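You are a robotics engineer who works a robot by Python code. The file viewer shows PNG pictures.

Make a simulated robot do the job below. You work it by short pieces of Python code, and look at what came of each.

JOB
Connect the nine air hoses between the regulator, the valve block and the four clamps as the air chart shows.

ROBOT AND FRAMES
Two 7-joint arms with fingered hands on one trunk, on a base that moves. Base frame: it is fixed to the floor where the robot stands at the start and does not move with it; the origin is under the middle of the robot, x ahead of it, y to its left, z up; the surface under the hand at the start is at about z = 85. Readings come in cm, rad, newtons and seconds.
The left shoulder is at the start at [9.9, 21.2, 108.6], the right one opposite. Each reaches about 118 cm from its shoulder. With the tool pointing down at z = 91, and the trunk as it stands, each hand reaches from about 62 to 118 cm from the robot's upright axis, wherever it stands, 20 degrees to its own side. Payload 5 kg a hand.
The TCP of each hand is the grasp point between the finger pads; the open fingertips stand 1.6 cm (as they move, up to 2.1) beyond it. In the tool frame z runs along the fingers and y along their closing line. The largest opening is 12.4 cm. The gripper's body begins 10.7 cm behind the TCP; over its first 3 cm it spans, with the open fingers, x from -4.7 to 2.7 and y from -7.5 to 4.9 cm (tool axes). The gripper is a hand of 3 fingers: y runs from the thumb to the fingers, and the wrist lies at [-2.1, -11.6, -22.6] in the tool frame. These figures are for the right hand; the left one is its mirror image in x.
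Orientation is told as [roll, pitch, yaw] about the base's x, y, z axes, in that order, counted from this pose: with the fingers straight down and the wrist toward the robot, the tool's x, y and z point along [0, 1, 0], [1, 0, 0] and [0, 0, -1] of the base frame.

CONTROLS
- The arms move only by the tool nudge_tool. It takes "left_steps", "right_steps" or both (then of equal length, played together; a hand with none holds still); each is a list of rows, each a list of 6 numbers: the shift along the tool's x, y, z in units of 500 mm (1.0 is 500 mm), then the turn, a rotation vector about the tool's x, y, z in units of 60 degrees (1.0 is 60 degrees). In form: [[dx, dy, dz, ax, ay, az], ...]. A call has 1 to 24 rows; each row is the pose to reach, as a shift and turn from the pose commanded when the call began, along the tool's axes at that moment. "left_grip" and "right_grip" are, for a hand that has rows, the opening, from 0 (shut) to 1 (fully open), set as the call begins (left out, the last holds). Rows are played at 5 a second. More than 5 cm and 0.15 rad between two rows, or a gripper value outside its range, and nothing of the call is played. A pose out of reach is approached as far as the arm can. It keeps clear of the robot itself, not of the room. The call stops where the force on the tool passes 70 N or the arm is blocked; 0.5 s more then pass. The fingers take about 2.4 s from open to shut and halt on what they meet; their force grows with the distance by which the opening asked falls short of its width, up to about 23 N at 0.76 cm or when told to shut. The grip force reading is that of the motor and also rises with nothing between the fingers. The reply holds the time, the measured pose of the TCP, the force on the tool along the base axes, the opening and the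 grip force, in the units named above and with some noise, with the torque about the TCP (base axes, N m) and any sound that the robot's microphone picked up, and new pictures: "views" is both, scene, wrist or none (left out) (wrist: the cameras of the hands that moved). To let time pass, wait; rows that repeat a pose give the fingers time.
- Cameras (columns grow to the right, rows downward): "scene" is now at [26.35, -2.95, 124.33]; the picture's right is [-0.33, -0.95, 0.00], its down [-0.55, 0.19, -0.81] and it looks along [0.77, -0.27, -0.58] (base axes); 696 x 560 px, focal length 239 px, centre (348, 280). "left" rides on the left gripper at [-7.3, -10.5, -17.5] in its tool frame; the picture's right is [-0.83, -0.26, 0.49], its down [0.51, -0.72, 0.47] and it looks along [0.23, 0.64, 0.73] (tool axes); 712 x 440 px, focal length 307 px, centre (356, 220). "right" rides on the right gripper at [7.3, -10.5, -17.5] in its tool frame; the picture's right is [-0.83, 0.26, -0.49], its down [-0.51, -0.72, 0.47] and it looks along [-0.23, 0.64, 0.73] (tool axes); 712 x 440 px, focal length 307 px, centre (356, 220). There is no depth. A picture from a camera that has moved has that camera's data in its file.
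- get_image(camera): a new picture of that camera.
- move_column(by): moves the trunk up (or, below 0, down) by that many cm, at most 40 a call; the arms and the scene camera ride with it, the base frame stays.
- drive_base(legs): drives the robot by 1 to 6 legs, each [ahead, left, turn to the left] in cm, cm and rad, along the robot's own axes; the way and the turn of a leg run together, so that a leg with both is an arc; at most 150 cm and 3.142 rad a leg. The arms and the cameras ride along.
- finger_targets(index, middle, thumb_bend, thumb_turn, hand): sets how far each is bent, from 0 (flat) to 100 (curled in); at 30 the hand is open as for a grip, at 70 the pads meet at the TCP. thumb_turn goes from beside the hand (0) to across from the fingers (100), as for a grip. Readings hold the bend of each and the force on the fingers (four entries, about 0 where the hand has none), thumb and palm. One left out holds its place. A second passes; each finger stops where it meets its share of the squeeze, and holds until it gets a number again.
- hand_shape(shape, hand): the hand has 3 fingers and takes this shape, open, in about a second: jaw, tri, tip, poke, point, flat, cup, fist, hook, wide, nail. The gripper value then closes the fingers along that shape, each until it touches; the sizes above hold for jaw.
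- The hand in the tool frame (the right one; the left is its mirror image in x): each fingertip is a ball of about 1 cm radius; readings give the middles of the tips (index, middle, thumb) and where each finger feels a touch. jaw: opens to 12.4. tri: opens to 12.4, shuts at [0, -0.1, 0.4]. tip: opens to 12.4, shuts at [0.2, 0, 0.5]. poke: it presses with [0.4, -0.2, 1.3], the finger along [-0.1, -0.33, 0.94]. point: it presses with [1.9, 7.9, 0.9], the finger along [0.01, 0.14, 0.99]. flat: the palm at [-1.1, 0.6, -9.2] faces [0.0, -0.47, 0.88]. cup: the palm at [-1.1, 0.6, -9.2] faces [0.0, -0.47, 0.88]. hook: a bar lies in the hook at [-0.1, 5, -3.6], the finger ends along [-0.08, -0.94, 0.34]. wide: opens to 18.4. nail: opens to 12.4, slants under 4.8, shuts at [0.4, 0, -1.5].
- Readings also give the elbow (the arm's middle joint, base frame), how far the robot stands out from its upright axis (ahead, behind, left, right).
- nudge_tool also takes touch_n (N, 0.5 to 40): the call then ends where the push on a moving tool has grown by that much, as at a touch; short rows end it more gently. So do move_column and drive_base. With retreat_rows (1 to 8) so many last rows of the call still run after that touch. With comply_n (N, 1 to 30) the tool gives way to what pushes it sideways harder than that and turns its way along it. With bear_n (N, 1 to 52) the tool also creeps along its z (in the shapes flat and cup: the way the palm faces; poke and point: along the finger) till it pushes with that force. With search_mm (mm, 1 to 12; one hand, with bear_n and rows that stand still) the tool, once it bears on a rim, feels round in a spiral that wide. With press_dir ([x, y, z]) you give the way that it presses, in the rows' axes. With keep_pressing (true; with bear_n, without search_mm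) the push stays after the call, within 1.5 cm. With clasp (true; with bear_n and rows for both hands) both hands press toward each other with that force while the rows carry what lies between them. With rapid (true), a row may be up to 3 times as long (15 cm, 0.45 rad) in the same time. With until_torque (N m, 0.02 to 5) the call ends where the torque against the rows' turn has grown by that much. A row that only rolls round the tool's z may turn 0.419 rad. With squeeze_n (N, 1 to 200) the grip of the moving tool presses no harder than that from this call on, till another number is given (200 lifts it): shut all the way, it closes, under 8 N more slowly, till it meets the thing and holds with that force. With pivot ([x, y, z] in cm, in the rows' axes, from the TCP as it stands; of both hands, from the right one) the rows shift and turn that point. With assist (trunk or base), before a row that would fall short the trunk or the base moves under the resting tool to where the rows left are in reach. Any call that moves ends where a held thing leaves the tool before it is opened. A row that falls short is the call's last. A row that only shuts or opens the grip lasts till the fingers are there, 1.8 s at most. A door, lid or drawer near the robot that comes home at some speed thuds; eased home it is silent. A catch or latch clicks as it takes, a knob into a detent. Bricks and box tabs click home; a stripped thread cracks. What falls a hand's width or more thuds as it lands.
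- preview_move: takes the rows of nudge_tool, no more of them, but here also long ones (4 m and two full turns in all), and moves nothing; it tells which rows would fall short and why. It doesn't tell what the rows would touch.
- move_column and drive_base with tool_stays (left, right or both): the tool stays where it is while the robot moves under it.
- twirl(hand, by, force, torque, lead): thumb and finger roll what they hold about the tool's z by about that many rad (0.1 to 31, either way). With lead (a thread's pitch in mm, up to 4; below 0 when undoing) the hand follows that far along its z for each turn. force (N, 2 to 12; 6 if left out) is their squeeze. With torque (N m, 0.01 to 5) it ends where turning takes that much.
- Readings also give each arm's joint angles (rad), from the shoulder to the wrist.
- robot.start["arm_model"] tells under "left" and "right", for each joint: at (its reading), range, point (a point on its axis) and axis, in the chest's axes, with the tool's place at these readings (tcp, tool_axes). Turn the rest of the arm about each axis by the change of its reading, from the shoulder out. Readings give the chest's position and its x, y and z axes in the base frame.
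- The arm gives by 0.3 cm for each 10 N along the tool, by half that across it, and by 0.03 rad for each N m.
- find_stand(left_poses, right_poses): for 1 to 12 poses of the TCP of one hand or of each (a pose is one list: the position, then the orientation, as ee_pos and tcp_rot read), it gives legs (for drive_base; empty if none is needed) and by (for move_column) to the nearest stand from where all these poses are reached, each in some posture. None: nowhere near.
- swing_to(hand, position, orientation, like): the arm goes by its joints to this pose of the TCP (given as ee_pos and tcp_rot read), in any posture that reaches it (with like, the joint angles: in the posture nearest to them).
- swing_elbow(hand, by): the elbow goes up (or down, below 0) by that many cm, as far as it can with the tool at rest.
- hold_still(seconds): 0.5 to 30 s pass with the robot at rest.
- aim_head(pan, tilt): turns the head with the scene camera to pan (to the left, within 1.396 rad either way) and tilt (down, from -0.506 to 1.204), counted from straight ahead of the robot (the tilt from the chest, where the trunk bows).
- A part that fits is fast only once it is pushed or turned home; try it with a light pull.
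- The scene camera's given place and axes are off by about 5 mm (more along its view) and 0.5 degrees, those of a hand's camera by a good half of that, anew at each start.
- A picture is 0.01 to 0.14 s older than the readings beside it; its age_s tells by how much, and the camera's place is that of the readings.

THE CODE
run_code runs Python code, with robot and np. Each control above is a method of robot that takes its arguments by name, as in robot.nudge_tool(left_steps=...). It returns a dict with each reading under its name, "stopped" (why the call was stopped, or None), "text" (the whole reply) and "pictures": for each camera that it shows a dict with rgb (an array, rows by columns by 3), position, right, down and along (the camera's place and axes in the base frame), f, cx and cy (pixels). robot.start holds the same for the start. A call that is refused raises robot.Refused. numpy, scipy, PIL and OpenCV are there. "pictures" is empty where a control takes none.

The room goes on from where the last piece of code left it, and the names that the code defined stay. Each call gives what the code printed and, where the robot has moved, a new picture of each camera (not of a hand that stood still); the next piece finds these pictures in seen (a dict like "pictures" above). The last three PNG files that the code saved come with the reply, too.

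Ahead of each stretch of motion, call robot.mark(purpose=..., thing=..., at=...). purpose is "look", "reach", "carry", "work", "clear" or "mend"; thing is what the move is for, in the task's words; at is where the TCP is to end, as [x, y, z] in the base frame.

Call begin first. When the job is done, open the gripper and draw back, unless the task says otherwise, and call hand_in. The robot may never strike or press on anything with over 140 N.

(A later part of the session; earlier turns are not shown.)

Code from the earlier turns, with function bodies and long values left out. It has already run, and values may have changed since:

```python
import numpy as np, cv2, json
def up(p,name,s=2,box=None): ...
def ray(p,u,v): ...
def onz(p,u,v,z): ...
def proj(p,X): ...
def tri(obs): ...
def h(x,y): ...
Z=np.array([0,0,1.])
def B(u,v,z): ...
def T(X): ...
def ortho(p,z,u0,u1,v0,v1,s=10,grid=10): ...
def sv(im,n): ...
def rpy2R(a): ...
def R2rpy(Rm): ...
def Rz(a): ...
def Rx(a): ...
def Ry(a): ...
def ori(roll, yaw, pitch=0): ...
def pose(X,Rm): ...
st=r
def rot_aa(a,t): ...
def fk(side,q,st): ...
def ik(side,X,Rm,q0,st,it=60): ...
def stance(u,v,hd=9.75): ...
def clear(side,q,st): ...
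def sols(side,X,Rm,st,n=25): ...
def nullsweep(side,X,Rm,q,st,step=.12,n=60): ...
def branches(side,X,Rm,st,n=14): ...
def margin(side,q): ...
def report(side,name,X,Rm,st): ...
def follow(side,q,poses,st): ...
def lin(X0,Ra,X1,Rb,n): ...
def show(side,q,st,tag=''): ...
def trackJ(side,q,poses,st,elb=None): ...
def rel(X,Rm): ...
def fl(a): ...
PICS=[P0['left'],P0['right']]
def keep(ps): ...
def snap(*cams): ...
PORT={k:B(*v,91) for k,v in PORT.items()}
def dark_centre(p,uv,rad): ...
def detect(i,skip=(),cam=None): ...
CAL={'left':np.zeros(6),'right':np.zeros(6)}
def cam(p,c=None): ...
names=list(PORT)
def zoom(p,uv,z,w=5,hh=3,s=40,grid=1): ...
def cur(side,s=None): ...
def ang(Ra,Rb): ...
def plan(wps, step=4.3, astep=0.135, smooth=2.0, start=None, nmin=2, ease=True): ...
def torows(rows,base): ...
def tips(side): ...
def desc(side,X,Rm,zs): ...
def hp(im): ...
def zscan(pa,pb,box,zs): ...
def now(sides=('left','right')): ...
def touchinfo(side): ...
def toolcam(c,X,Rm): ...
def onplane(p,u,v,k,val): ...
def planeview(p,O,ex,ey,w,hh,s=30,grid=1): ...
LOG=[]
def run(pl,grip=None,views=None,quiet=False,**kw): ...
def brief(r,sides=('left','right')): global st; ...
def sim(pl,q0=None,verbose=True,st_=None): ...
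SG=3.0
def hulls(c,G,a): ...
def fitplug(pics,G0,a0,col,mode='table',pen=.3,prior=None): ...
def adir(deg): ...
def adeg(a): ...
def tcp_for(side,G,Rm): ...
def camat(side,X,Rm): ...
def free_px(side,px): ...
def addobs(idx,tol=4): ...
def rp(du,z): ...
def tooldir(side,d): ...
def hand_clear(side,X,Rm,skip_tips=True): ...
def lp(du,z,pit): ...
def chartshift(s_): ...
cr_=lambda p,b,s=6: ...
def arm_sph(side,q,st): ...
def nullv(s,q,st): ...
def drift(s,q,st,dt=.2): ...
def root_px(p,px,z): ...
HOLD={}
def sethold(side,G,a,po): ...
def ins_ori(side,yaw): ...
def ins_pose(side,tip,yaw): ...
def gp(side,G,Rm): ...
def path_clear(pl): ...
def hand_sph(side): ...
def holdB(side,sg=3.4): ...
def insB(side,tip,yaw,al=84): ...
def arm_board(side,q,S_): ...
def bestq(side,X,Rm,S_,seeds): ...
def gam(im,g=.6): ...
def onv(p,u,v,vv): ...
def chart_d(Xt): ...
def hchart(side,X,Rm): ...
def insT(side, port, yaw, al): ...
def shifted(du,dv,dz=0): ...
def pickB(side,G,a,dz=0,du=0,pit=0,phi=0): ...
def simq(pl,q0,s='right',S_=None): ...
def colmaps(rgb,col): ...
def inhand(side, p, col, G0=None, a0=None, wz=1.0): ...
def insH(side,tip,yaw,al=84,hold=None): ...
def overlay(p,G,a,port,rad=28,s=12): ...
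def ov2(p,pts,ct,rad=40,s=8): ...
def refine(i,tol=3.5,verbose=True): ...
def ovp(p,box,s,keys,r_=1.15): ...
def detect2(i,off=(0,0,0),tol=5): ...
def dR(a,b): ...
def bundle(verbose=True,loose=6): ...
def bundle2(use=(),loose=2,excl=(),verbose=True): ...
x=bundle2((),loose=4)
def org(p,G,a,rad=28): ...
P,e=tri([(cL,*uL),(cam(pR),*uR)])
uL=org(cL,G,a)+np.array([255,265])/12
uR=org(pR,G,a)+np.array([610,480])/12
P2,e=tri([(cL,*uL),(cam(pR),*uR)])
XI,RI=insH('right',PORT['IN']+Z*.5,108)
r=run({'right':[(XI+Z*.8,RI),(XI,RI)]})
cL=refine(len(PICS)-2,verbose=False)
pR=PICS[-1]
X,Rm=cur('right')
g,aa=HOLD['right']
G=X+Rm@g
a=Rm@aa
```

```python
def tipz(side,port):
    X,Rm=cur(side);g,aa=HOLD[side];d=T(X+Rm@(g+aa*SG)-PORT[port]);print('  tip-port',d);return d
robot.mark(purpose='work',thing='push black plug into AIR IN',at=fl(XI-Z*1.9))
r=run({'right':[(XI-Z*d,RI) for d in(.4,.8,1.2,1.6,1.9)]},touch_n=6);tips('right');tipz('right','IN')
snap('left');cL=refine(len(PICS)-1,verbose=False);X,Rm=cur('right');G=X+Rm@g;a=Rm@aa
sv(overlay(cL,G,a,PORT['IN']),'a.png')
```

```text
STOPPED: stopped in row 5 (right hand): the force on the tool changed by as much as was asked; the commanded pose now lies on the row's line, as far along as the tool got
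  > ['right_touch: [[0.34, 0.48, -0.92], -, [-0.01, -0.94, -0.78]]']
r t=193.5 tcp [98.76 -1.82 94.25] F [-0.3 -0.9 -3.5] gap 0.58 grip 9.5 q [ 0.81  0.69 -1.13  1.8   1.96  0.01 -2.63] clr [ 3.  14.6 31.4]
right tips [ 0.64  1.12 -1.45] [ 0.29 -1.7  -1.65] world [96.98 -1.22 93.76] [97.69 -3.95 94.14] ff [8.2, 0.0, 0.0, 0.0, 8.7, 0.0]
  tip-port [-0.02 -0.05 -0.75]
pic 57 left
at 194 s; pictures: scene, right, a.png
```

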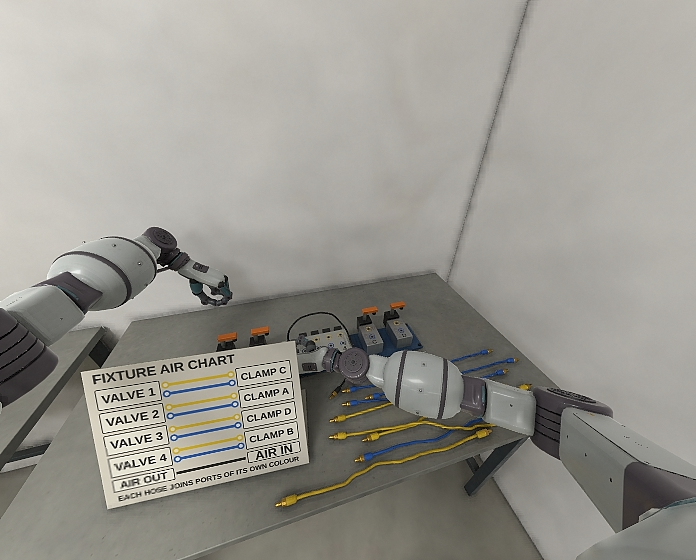

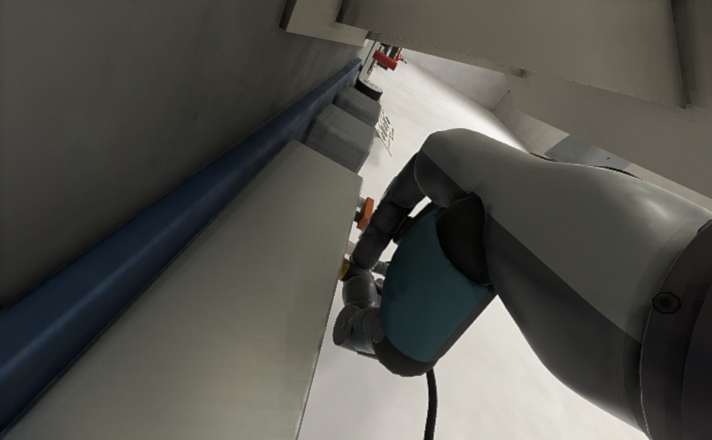

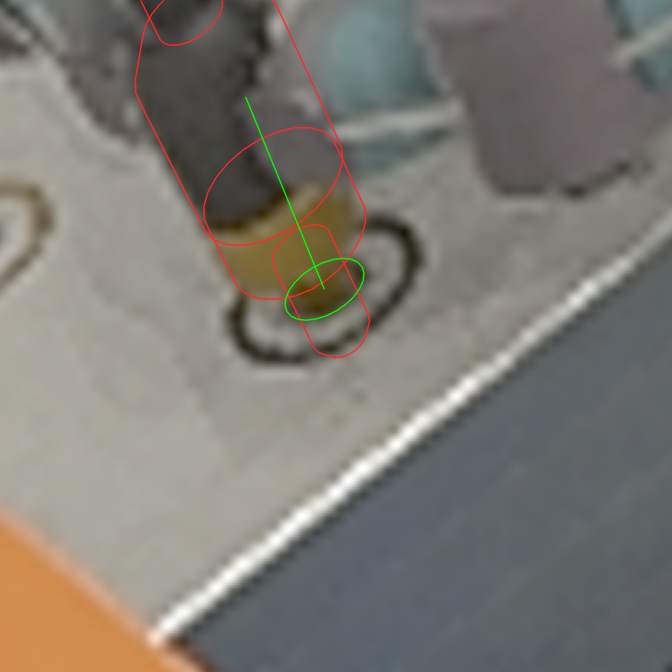

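```python
X,Rm=cur('right')
r=run({'right':[(XI-Z*d,RI) for d in(1.3,1.5,1.7,1.9,2.1,2.3)]},grip={'right':0},squeeze_n=13,touch_n=16);tips('right');tipz('right','IN')
snap('left');cL=refine(len(PICS)-1,verbose=False);X,Rm=cur('right');G=X+Rm@g;a=Rm@aa
sv(overlay(cL,G,a,PORT['IN']),'a.png');print(r['text'][-700:])
```

```text
> ['right_touch: [[0.05, 0.33, -0.79], -, [-0.16, -0.85, -1.11]]']
r t=196.8 tcp [98.67 -1.6  93.69] F [-2.2 -0.4  9.2] gap 0.67 grip 13.0 q [ 0.78  0.67 -1.1   1.78  1.94 -0.02 -2.63] clr [ 2.7 14.4 32.1]
right tips [ 0.54  1.07 -1.45] [ 0.01 -1.72 -1.56] world [96.92 -1.05 93.31] [97.73 -3.72 93.84] ff [11.6, 0.0, 0.0, 0.0, 13.3, 0.1]
  tip-port [-0.12  0.2  -1.31]
pic 58 left
shape: nail
right_bend: [75.0, 100.0, 50.0, 100.0]
right_finger forces: [11.6, 0.0, 0.0, 0.0, 13.3, 0.1]
right_fingertips: [[0.54, 1.07, -1.45], [-1.22, -0.26, -7.12], [0.01, -1.72, -1.56]]
right_touch: [[0.05, 0.33, -0.79], -, [-0.16, -0.85, -1.11]]
right_joint angles: [0.78, 0.674, -1.098, 1.784, 1.937, -0.019, -2.632]
right_elbow: [61.93, -43.58, 103.75]
right joints allow a turn about the tool's z of: [1.92, 0.0]
trunk travel left (down, up): [-54.3, 2.1]
robot x, y, heading: [29.17, -0.17, 0.169]
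stands out: [93.7, 26.0, 50.3, 57.8]
chest position: [29.2, -0.09, 136.43]
chest axes: [[0.9655, 0.1633, -0.2028], [-0.1667, 0.986, 0.0001], [0.2, 0.0337, 0.9792]]
head pan, tilt: [-0.248, 0.6]
at 197 s; pictures: scene, right, a.png
```

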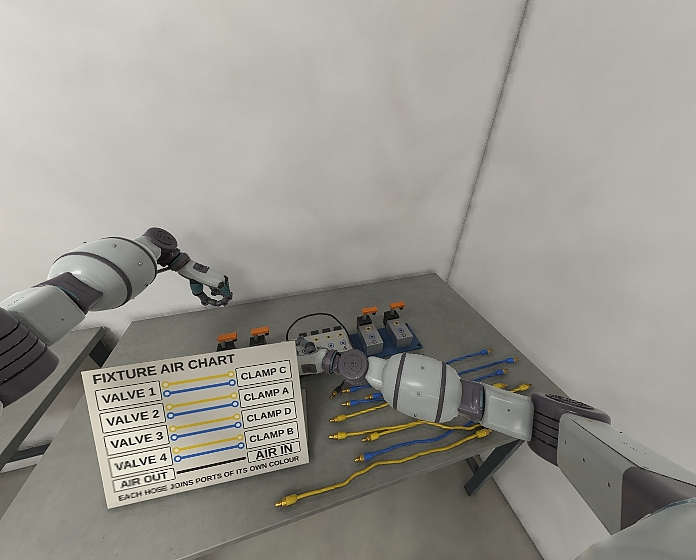

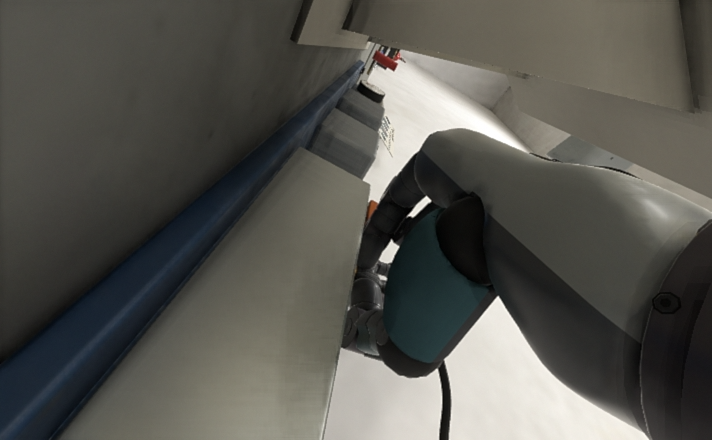

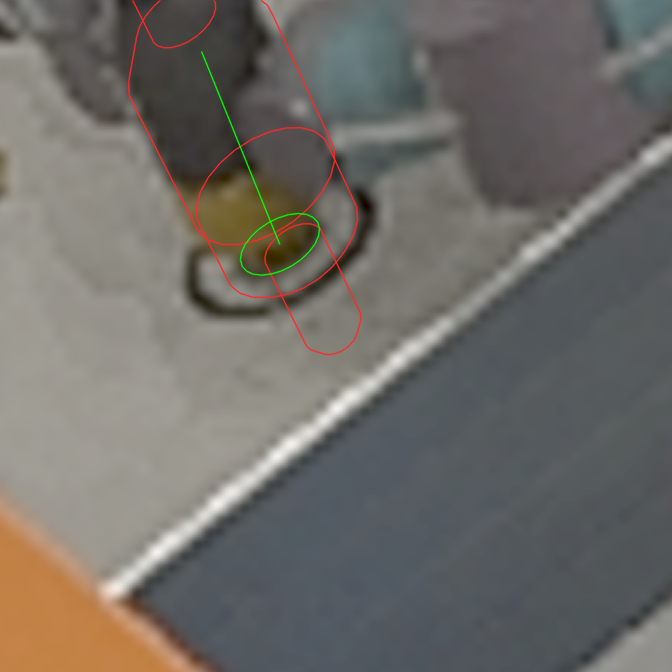

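```python
X,Rm=cur('right');X1=np.r_[XI[:2],X[2]]
r=run({'right':[(X1,RI)]*6},grip={'right':0},squeeze_n=23,bear_n=17,press_dir=tooldir('right',-Z));tips('right');tipz('right','IN')
snap('left');cL=refine(len(PICS)-1,verbose=False);X,Rm=cur('right');G=X+Rm@g;a=Rm@aa
sv(overlay(cL,G,a,PORT['IN']),'a.png')
```

```text
> ['right_mean force: [-2.9, 0.25, 11.32]', 'right_touch: [[0.43, 0.47, -1.06], -, [0.0, -0.66, -1.21]]']
r t=199.0 tcp [98.69 -1.78 93.16] F [-3.2  0.7 13.4] gap 0.53 grip 23.6 q [ 0.74  0.66 -1.04  1.77  1.92 -0.06 -2.65] clr [ 2.7 14.6 32.8]
right tips [ 0.71  1.22 -1.41] [-0.09 -1.56 -1.72] world [96.91 -1.07 92.61] [97.56 -3.79 93.42] ff [27.1, 0.0, 0.0, 0.0, 25.7, 0.0]
  tip-port [-0.1   0.02 -1.84]
pic 59 left
at 199 s; pictures: scene, right, a.png
```

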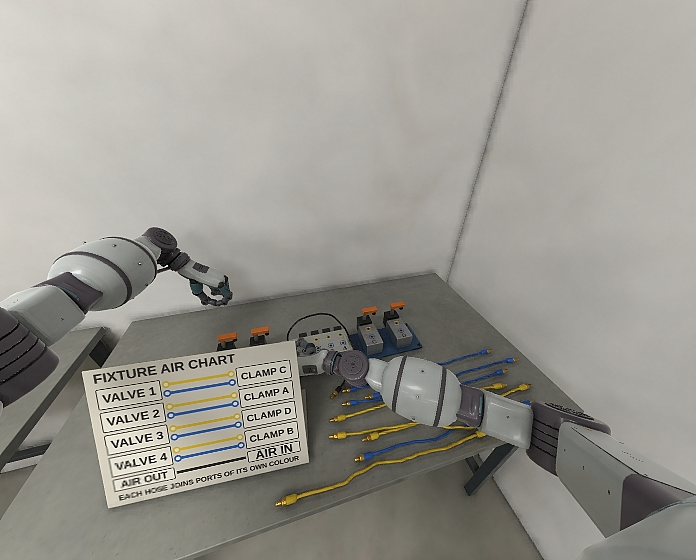

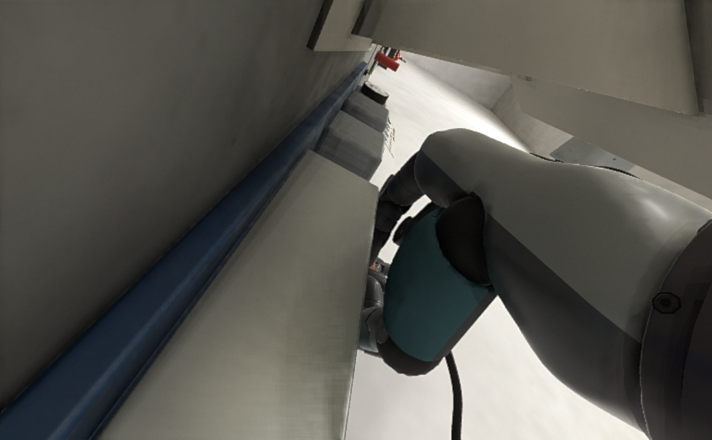

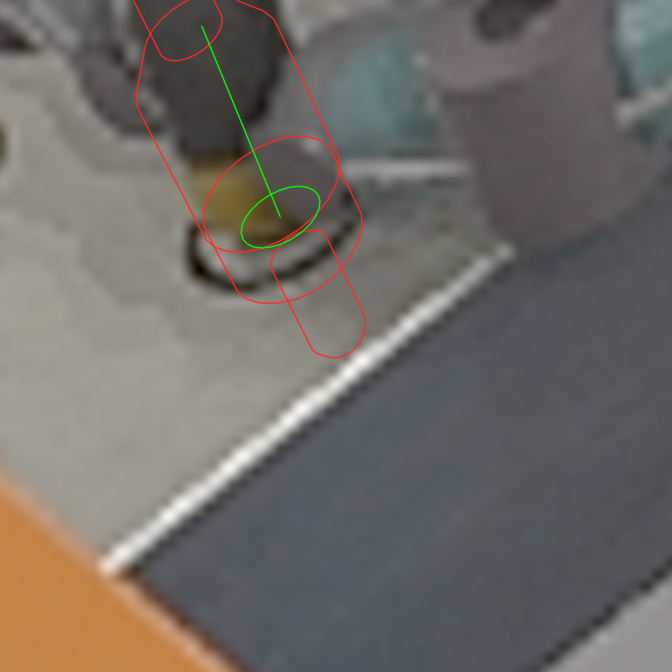

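```python
def portview(i,port,s=16,w=14,hup=30,hdn=12,depth=None):
    c=refine(i,verbose=False) if isinstance(i,int) else i;ct=proj(c,PORT[port]);x0,y0=ct[0]-w-6,ct[1]-hup
    M=np.array([[1/s,0,x0],[0,1/s,y0]]);im=gam(cv2.warpAffine(c['rgb'],M,((2*w+4)*s,(hup+hdn)*s),flags=cv2.INTER_CUBIC|cv2.WARP_INVERSE_MAP))
    f=lambda P:np.round((P-[x0,y0])*s*16).astype(np.int32)
    if depth is not None:
        for n_,hl in hulls(c,PORT[port]+Z*(SG-depth),-Z): cv2.polylines(im,[f(hl)],True,(255,40,40),1,cv2.LINE_AA,4)
    return im
sv(np.hstack([portview(i,'IN',14) for i in(57,58,59)]),'a.png')
sv(np.hstack([portview(i,'IN',14,depth=.7) for i in(57,58,59)]),'b.png')
for s0,pl_,r_ in LOG[-3:]: print(r_['right_wrist_force'],r_['right_torque'],[k for k in r_ if 'sound' in k or 'hear' in k])
```

```text
[-0.1, -0.9, -3.5] [-0.01, 0.01, -0.01] []
[-2.1, -0.8, 9.2] [-0.04, 0.04, -0.03] []
[-3.3, 0.1, 13.4] [-0.07, 0.2, -0.02] []
at 199 s; pictures: a.png, b.png
```

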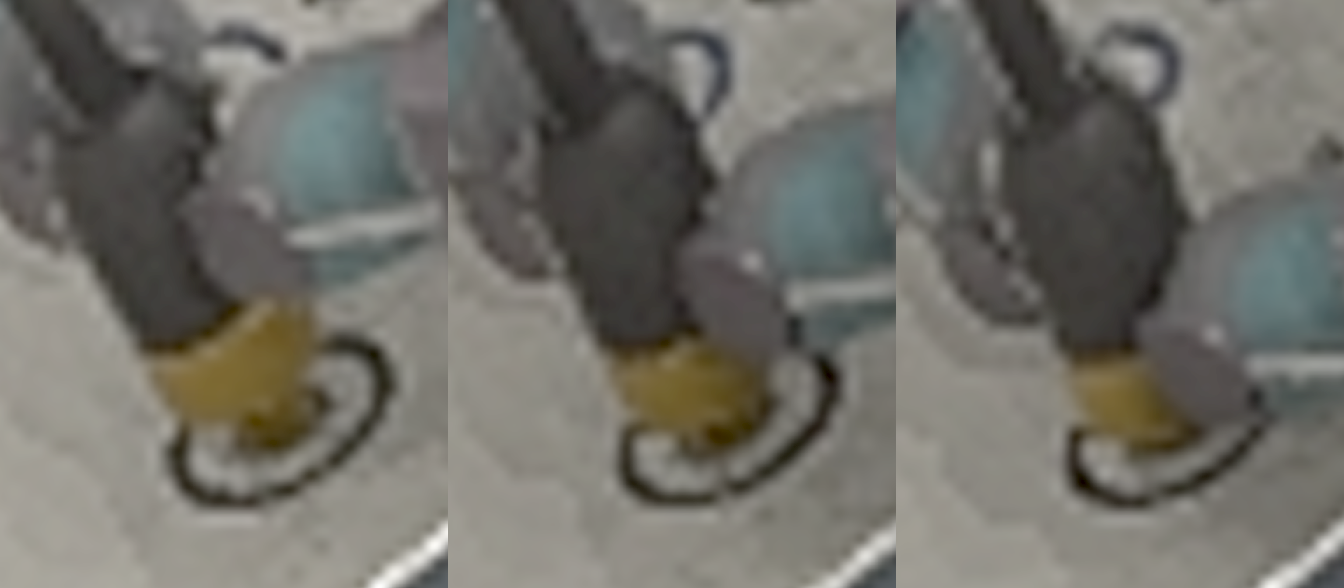

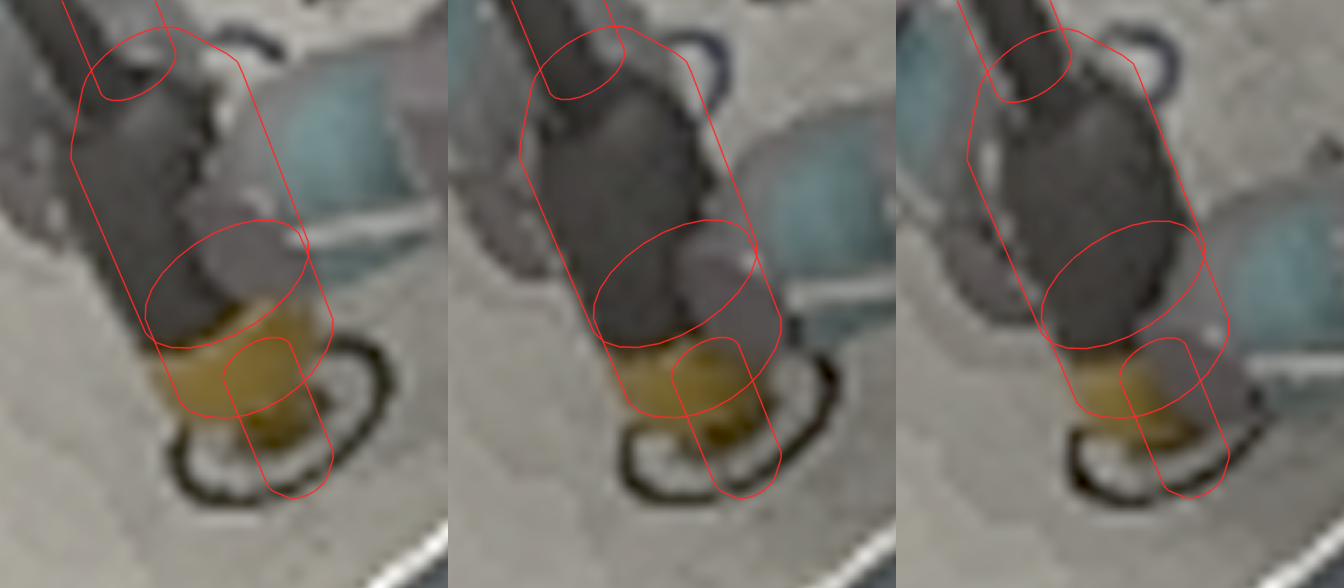

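```python
def at_port(port,h,Rm,zc=-1.45,side='right'):
    # TCP pose with the pinch centre on the port's axis, h above the block
    return (PORT[port]+Z*h-Rm@np.array([.45 if side=='right' else -.45,-.22,zc]),Rm)
X,Rm=cur('right');print(T(at_port('IN',4.5,RI)[0]),T(X))
X0=np.r_[XI[:2],X[2]+.2]
r=run({'right':[(X0,RI),(X0+Z*.3,RI),(X0+Z*1.2,RI),at_port('IN',4.4,RI)]},grip={'right':.16},squeeze_n=20);tips('right')
snap('left');sv(np.hstack([portview(len(PICS)-1,'IN',14,w=20,hup=45),portview(len(PICS)-1,'IN',14,w=20,hup=45,depth=.9)]),'a.png')
```

```text
[99.25 -1.7  95.85] [98.69 -1.78 93.16]
r t=200.3 tcp [99.29 -1.82 94.99] F [ 0.1  0.7 -0.6] gap 2.33 grip 0.0 q [ 0.87  0.7  -1.19  1.8   1.94  0.03 -2.58] clr [ 3.9 14.7 31. ]
right tips [ 0.55  2.04 -1.42] [ 0.31 -2.3  -1.69] world [97.26 -0.34 94.57] [98.37 -4.54 94.88] ff [0.0, 0.0, 0.0, 0.0, 0.1, 0.0]
pic 60 left
at 200 s; pictures: scene, right, a.png
```

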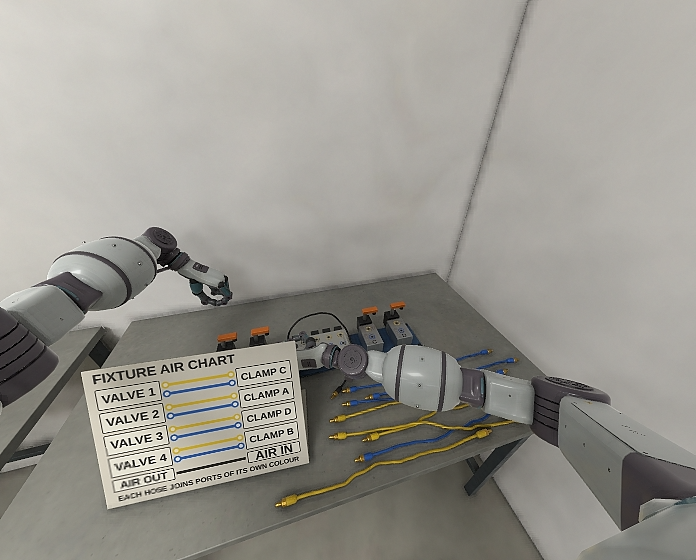

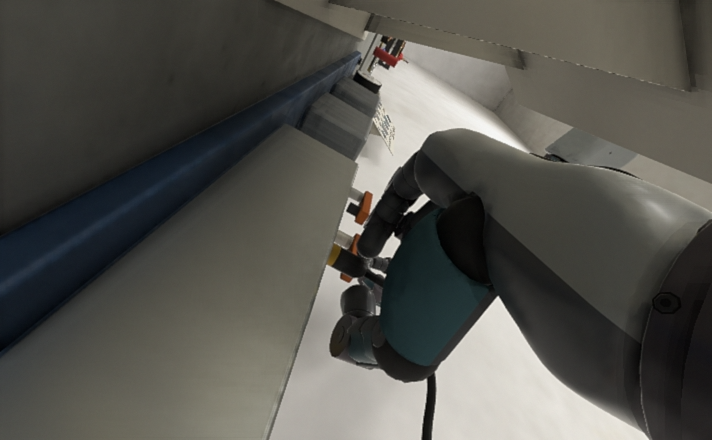

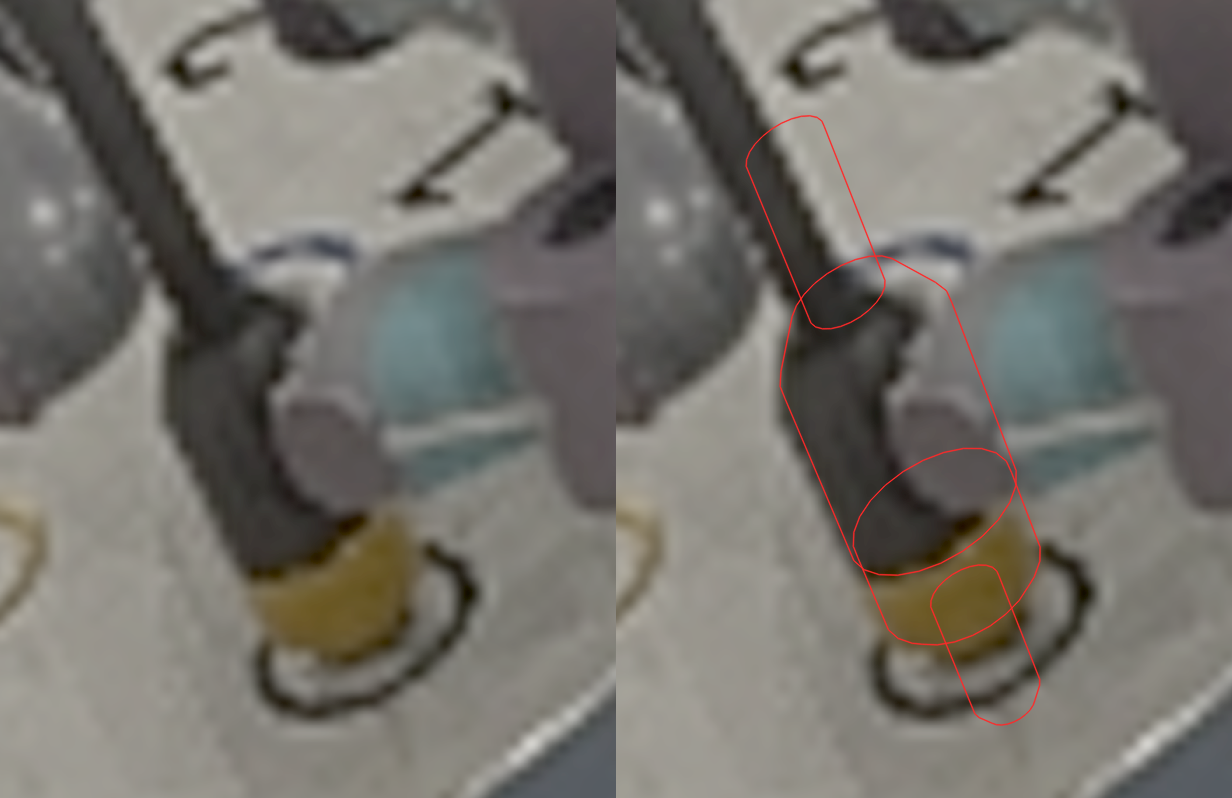

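```python
P_=at_port('IN',4.2,RI)
r=run({'right':[P_]*3},grip={'right':0},squeeze_n=20);tips('right')
r=run({'right':[cur('right')]*10},bear_n=24,press_dir=tooldir('right',-Z));tips('right')
snap('left');sv(np.hstack([portview(len(PICS)-1,'IN',14,w=20,hup=45),portview(len(PICS)-1,'IN',14,w=20,hup=45,depth=1.3)]),'a.png')
```

```text
> ['right_mean force: [-0.3, -0.15, 0.66]', 'right_touch: [[0.99, 0.37, -1.41], -, -]']
r t=201.4 tcp [99.33 -1.82 95.68] F [-1.  -0.4  1.3] gap 0.11 grip 2.6 q [ 0.88  0.71 -1.2   1.8   1.94  0.04 -2.56] clr [ 4.  14.5 30.8]
right tips [ 0.65  0.95 -1.22] [ 0.14 -1.38 -1.49] world [97.82 -1.31 95.16] [98.33 -3.59 95.69] ff [1.1, 0.1, 0.0, 0.0, 0.1, 0.1]
  > ['right_mean force: [-1.0, 2.12, 19.59]', 'right_touch: [[1.09, 0.41, -1.71], -, [0.91, -0.73, -1.72]]', 'heard: snap']
r t=203.6 tcp [99.3  -1.52 95.15] F [-0.8  2.7 24. ] gap 0.02 grip 20.1 q [ 0.84  0.69 -1.15  1.79  1.91  0.01 -2.55] clr [ 3.8 14.4 31.5]
right tips [ 0.73  0.92 -1.39] [ 0.18 -1.13 -1.67] world [97.62 -1.09 94.58] [98.05 -3.11 95.13] ff [17.6, 0.0, 0.1, 0.0, 7.1, 0.0]
pic 61 left
at 204 s; pictures: scene, right, a.png
```

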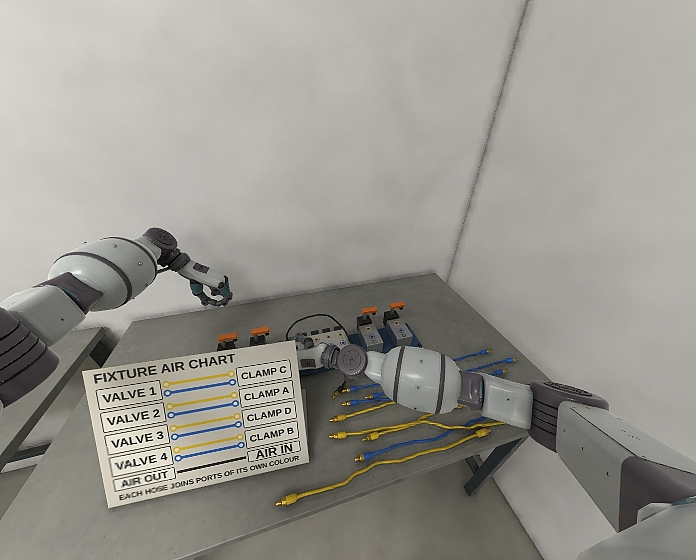

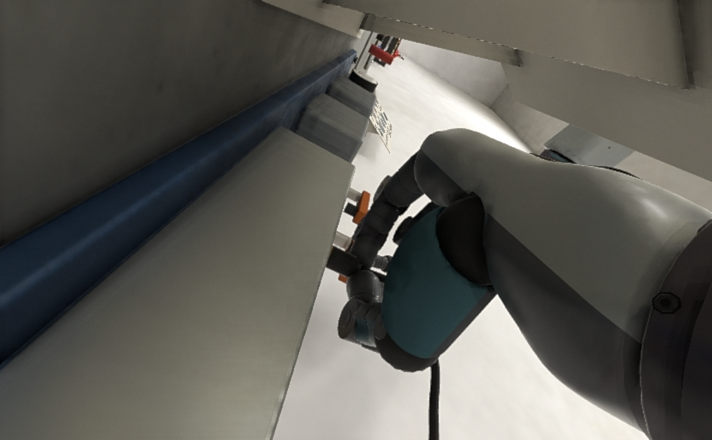

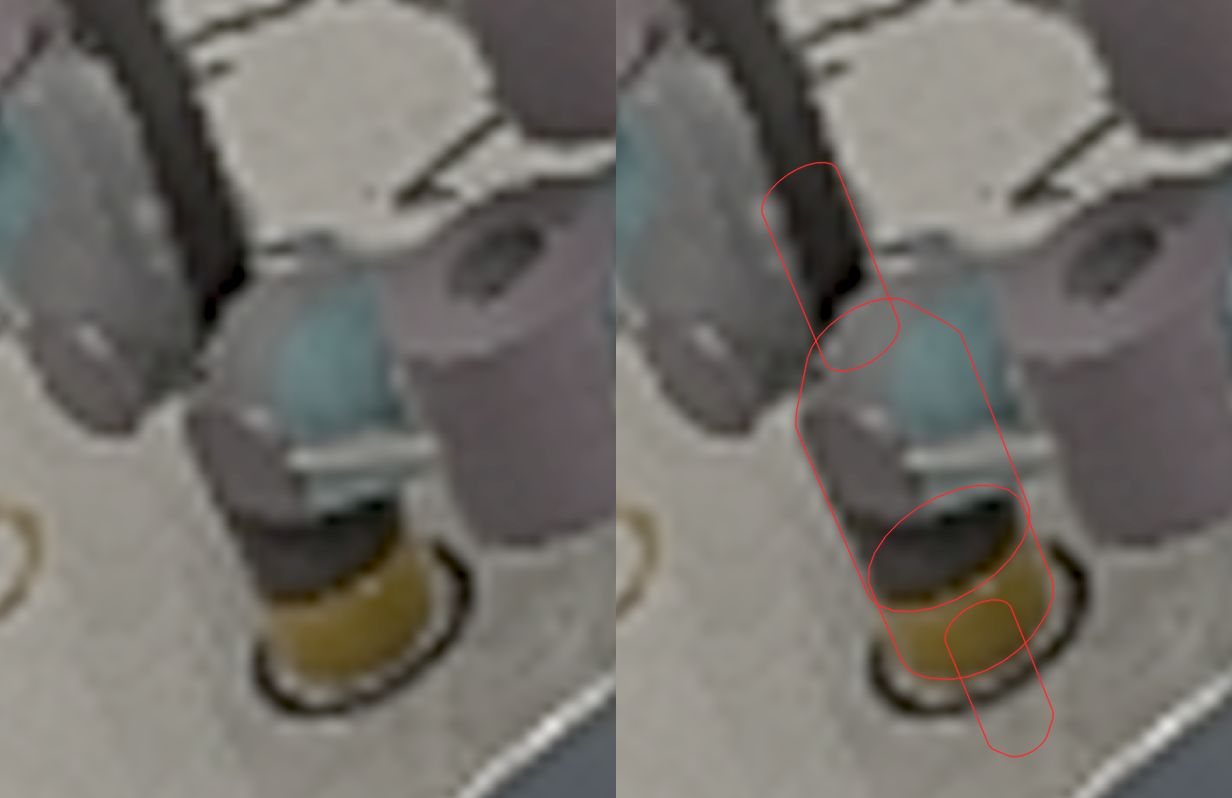

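```python
X,Rm=cur('right');robot.mark(purpose='work',thing='light pull on black plug in AIR IN',at=fl(X+Z*.4))
r=run({'right':[(X+Z*d,Rm) for d in(.7,1.4,1.8,1.8,1.8)]});tips('right')
snap('left');sv(np.hstack([portview(len(PICS)-1,'IN',14,w=20,hup=45),portview(len(PICS)-1,'IN',14,w=20,hup=45,depth=1.3)]),'a.png')
```

```text
> ['right_mean force: [-0.56, 2.1, -3.96]', 'right_touch: [[1.21, 0.23, -1.4], -, [1.09, -0.7, -1.62]]', 'heard: pop']
r t=205.1 tcp [99.39 -1.59 96.55] F [-0.9  3.   3.4] gap 0.01 grip 20.3 q [ 0.92  0.72 -1.23  1.81  1.94  0.07 -2.53] clr [ 3.9 14.2 30.6]
right tips [ 0.71  0.83 -1.45] [ 0.18 -1.13 -1.67] world [97.69 -1.27 95.99] [98.14 -3.19 96.52] ff [7.5, 0.1, 0.0, 0.0, 2.1, 0.0]
pic 62 left
at 205 s; pictures: scene, right, a.png
```

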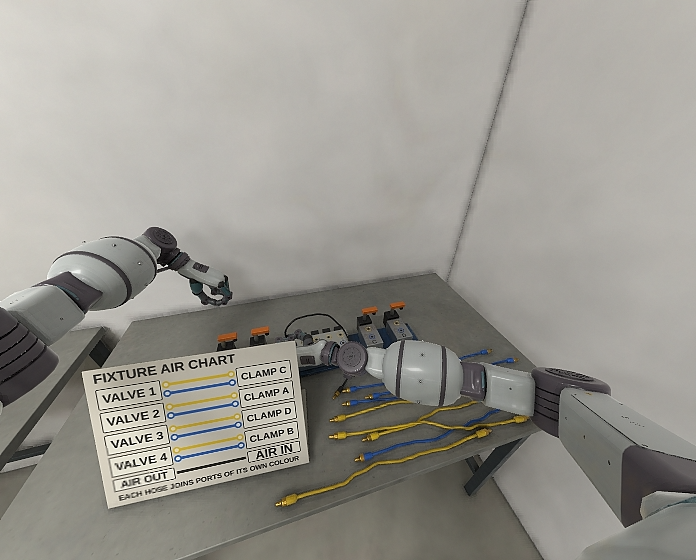

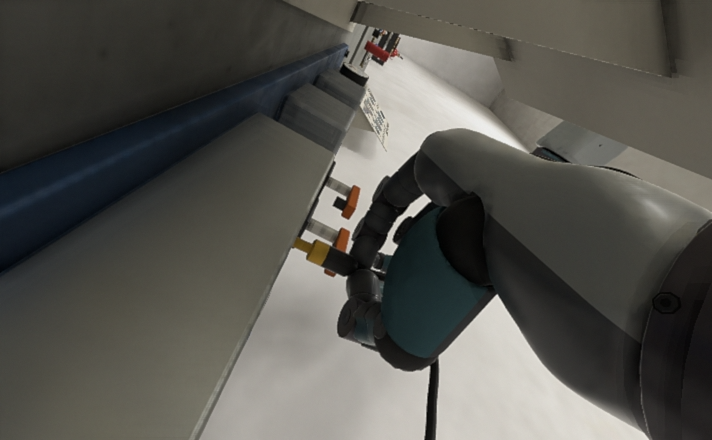

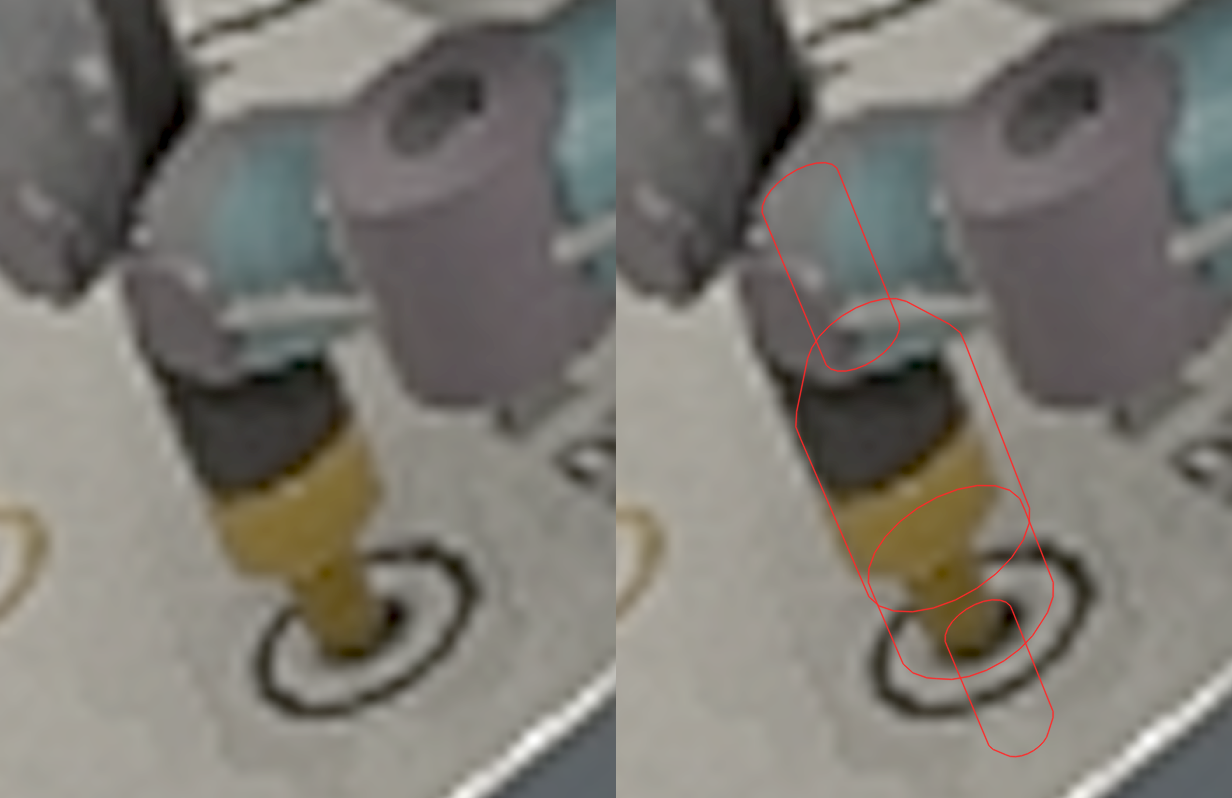

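```python
def rel_rows(side,ds,Rm=None):
    X,R_=cur(side);return {side:[(X+np.asarray(d,float),R_) for d in ds]}
X,Rm=cur('right');robot.mark(purpose='mend',thing='press black plug into AIR IN again',at=fl(X-Z*1.4))
r=run(rel_rows('right',[B(-.08,.22,0)]*9),bear_n=24,press_dir=tooldir('right',-Z));tips('right')
snap('left');sv(np.hstack([portview(len(PICS)-1,'IN',14,w=20,hup=45),portview(len(PICS)-1,'IN',14,w=20,hup=45,depth=1.3)]),'a.png')
```

```text
> ['right_mean force: [-0.86, 2.23, 16.88]', 'right_touch: [[1.15, 0.32, -1.43], -, [0.79, -0.78, -1.57]]', 'heard: snap']
r t=207.0 tcp [99.39 -1.68 95.15] F [-1.6  2.4 25.7] gap 0.01 grip 20.5 q [ 0.84  0.69 -1.16  1.79  1.88  0.02 -2.52] clr [ 3.7 14.3 31.6]
right tips [ 0.8   0.83 -1.4 ] [ 0.18 -1.13 -1.67] world [97.73 -1.33 94.5 ] [98.14 -3.27 95.14] ff [15.6, 0.0, 0.0, 0.0, 8.4, 0.1]
pic 63 left
at 207 s; pictures: scene, right, a.png
```

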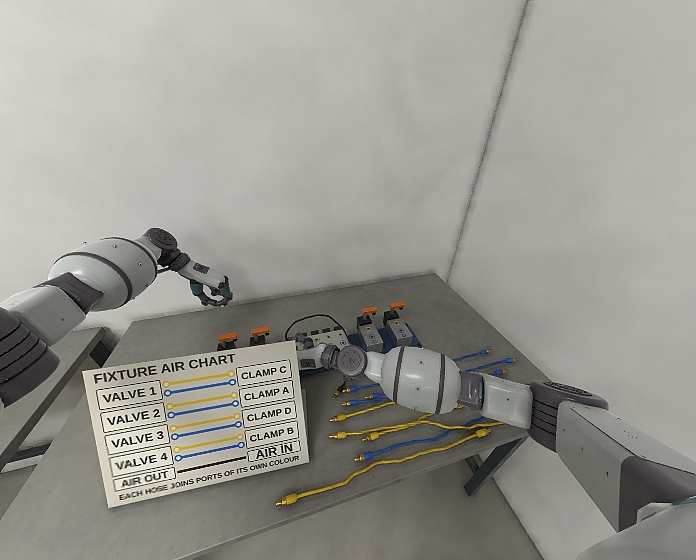

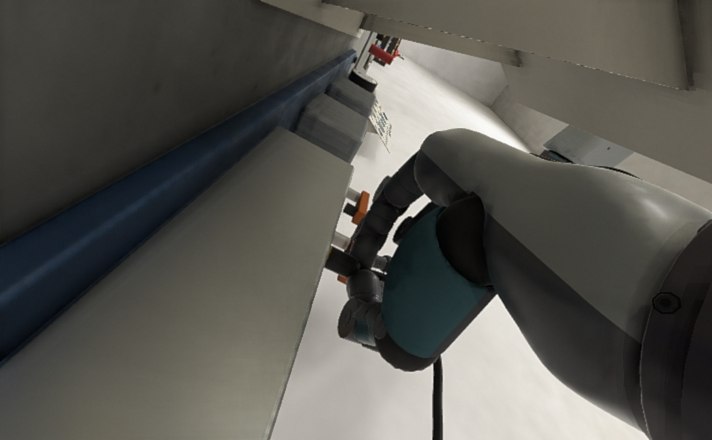

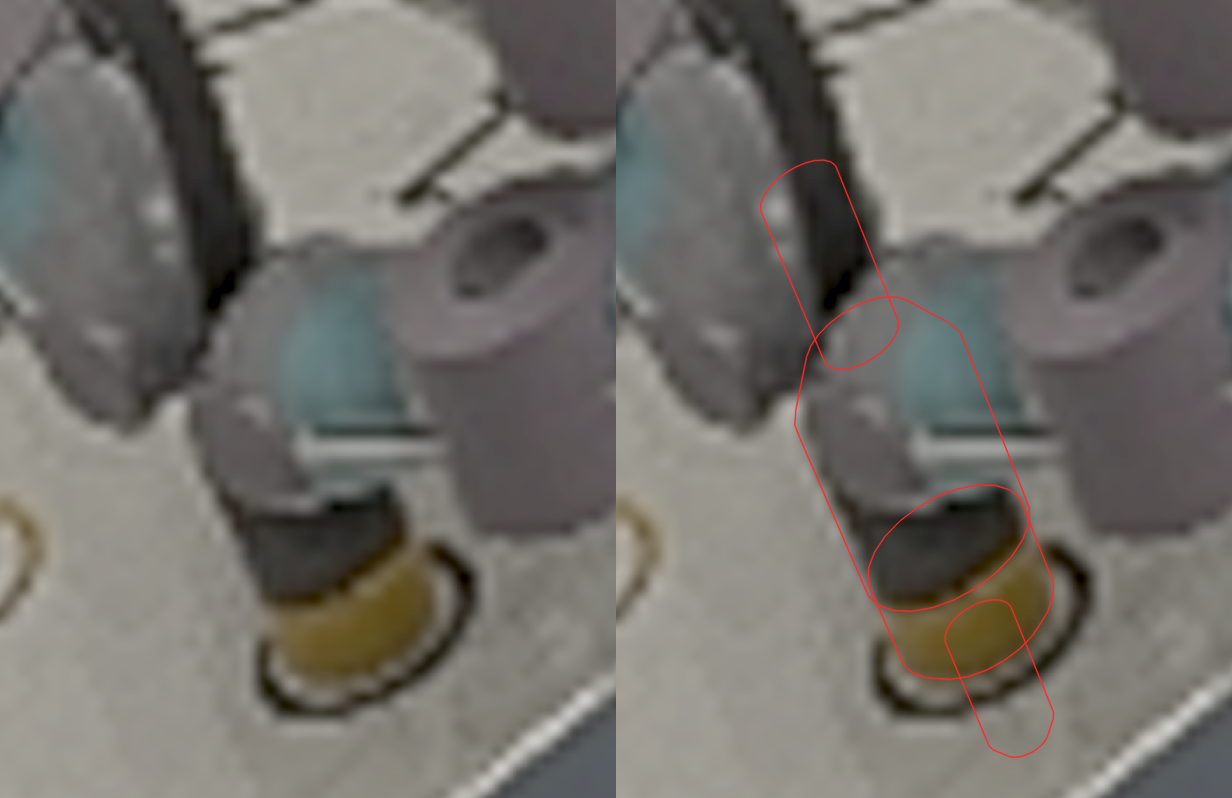

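```python
print(robot.preview_move(right_steps=[[0,0,0,0,0,0]])['text'][:600])
r=robot.hold_still(seconds=.5);brief(r,['right'])
```

```text
every row is in reach
right fingertips at the last pose, as now bent (base frame): [[96.4, 15.4, 93.5], [92.1, 11.8, 96.1], [97.1, 13.5, 94.1]]
  > ['right_mean force: [-1.24, 2.63, 25.05]', 'right_touch: [[1.08, 0.36, -1.52], -, [0.86, -0.73, -1.64]]']
r t=207.5 tcp [99.39 -1.7  95.16] F [-1.1  1.9 25.3] gap 0.01 grip 20.1 q [ 0.84  0.69 -1.16  1.79  1.88  0.02 -2.52] clr [ 3.7 14.4 31.5]
at 208 s; pictures: scene
```

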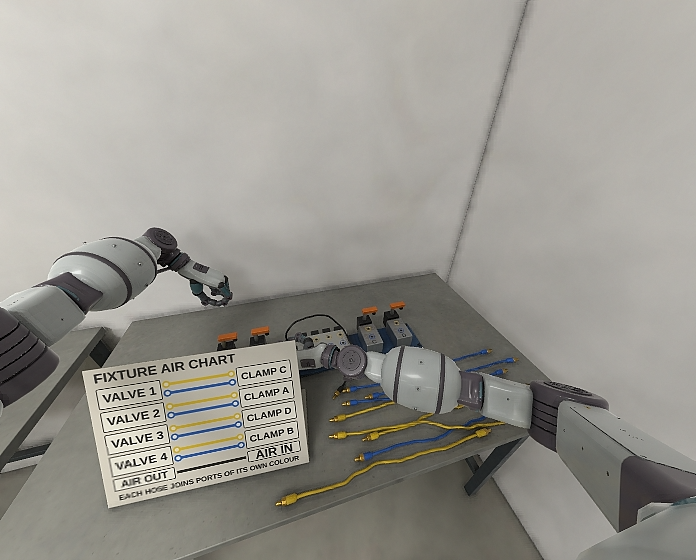

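```python
import re,ast
def cmd_off(side):
    t=robot.preview_move(**{side+'_steps':[[0]*6]})['text'];m=re.search(side+r' fingertips at the last pose.*?: (\[\[.*?\]\])',t)
    X,Rm=cur(side);return (np.array(ast.literal_eval(m.group(1)))-(X+np.array(st[side+'_fingertips'])@Rm.T)).mean(0)
off=cmd_off('right');print(T(off))
robot.mark(purpose='work',thing='light pull on black plug in AIR IN',at=fl(cur('right')[0]+Z*.2))
r=run(rel_rows('right',[-off*.5,-off*.9]+[-off+Z*.2]*3));tips('right');print(T(cmd_off('right')))
```

```text
[-0.13  0.17 -1.03]
  > ['right_mean force: [-1.94, 2.76, -3.31]', 'right_touch: [[1.18, 0.24, -1.57], -, [1.2, -0.7, -1.63]]']
r t=208.7 tcp [99.33 -1.58 95.33] F [-1.   2.5 -3.9] gap 0.01 grip 19.8 q [ 0.87  0.7  -1.18  1.8   1.88  0.04 -2.51] clr [ 3.9 14.4 31.1]
right tips [ 0.8   0.83 -1.4 ] [ 0.18 -1.13 -1.67] world [97.67 -1.25 94.68] [98.08 -3.18 95.31] ff [6.3, 0.0, 0.0, 0.0, 0.4, 0.0]
[ 0.03 -0.12  0.04]
at 209 s; pictures: scene
```

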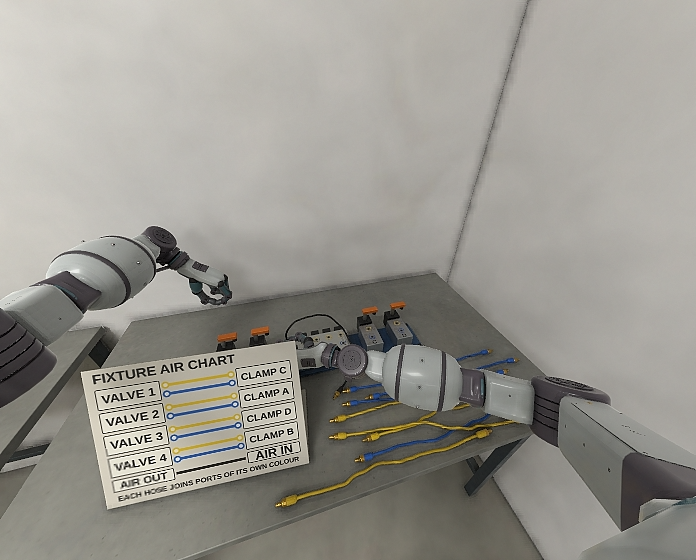

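```python
SC=seen['scene'];up({'rgb':gam(SC['rgb'])},'a.png',6,(270,295,450,420))
snap('left');up({'rgb':gam(PICS[-1]['rgb'])},'b.png',4,(300,0,620,170))
sv(gam(ortho(SC,85.75,70,105,-40,5,22,5)),'c.png')
```

```text
pic 64 left
at 209 s; pictures: a.png, b.png, c.png
```

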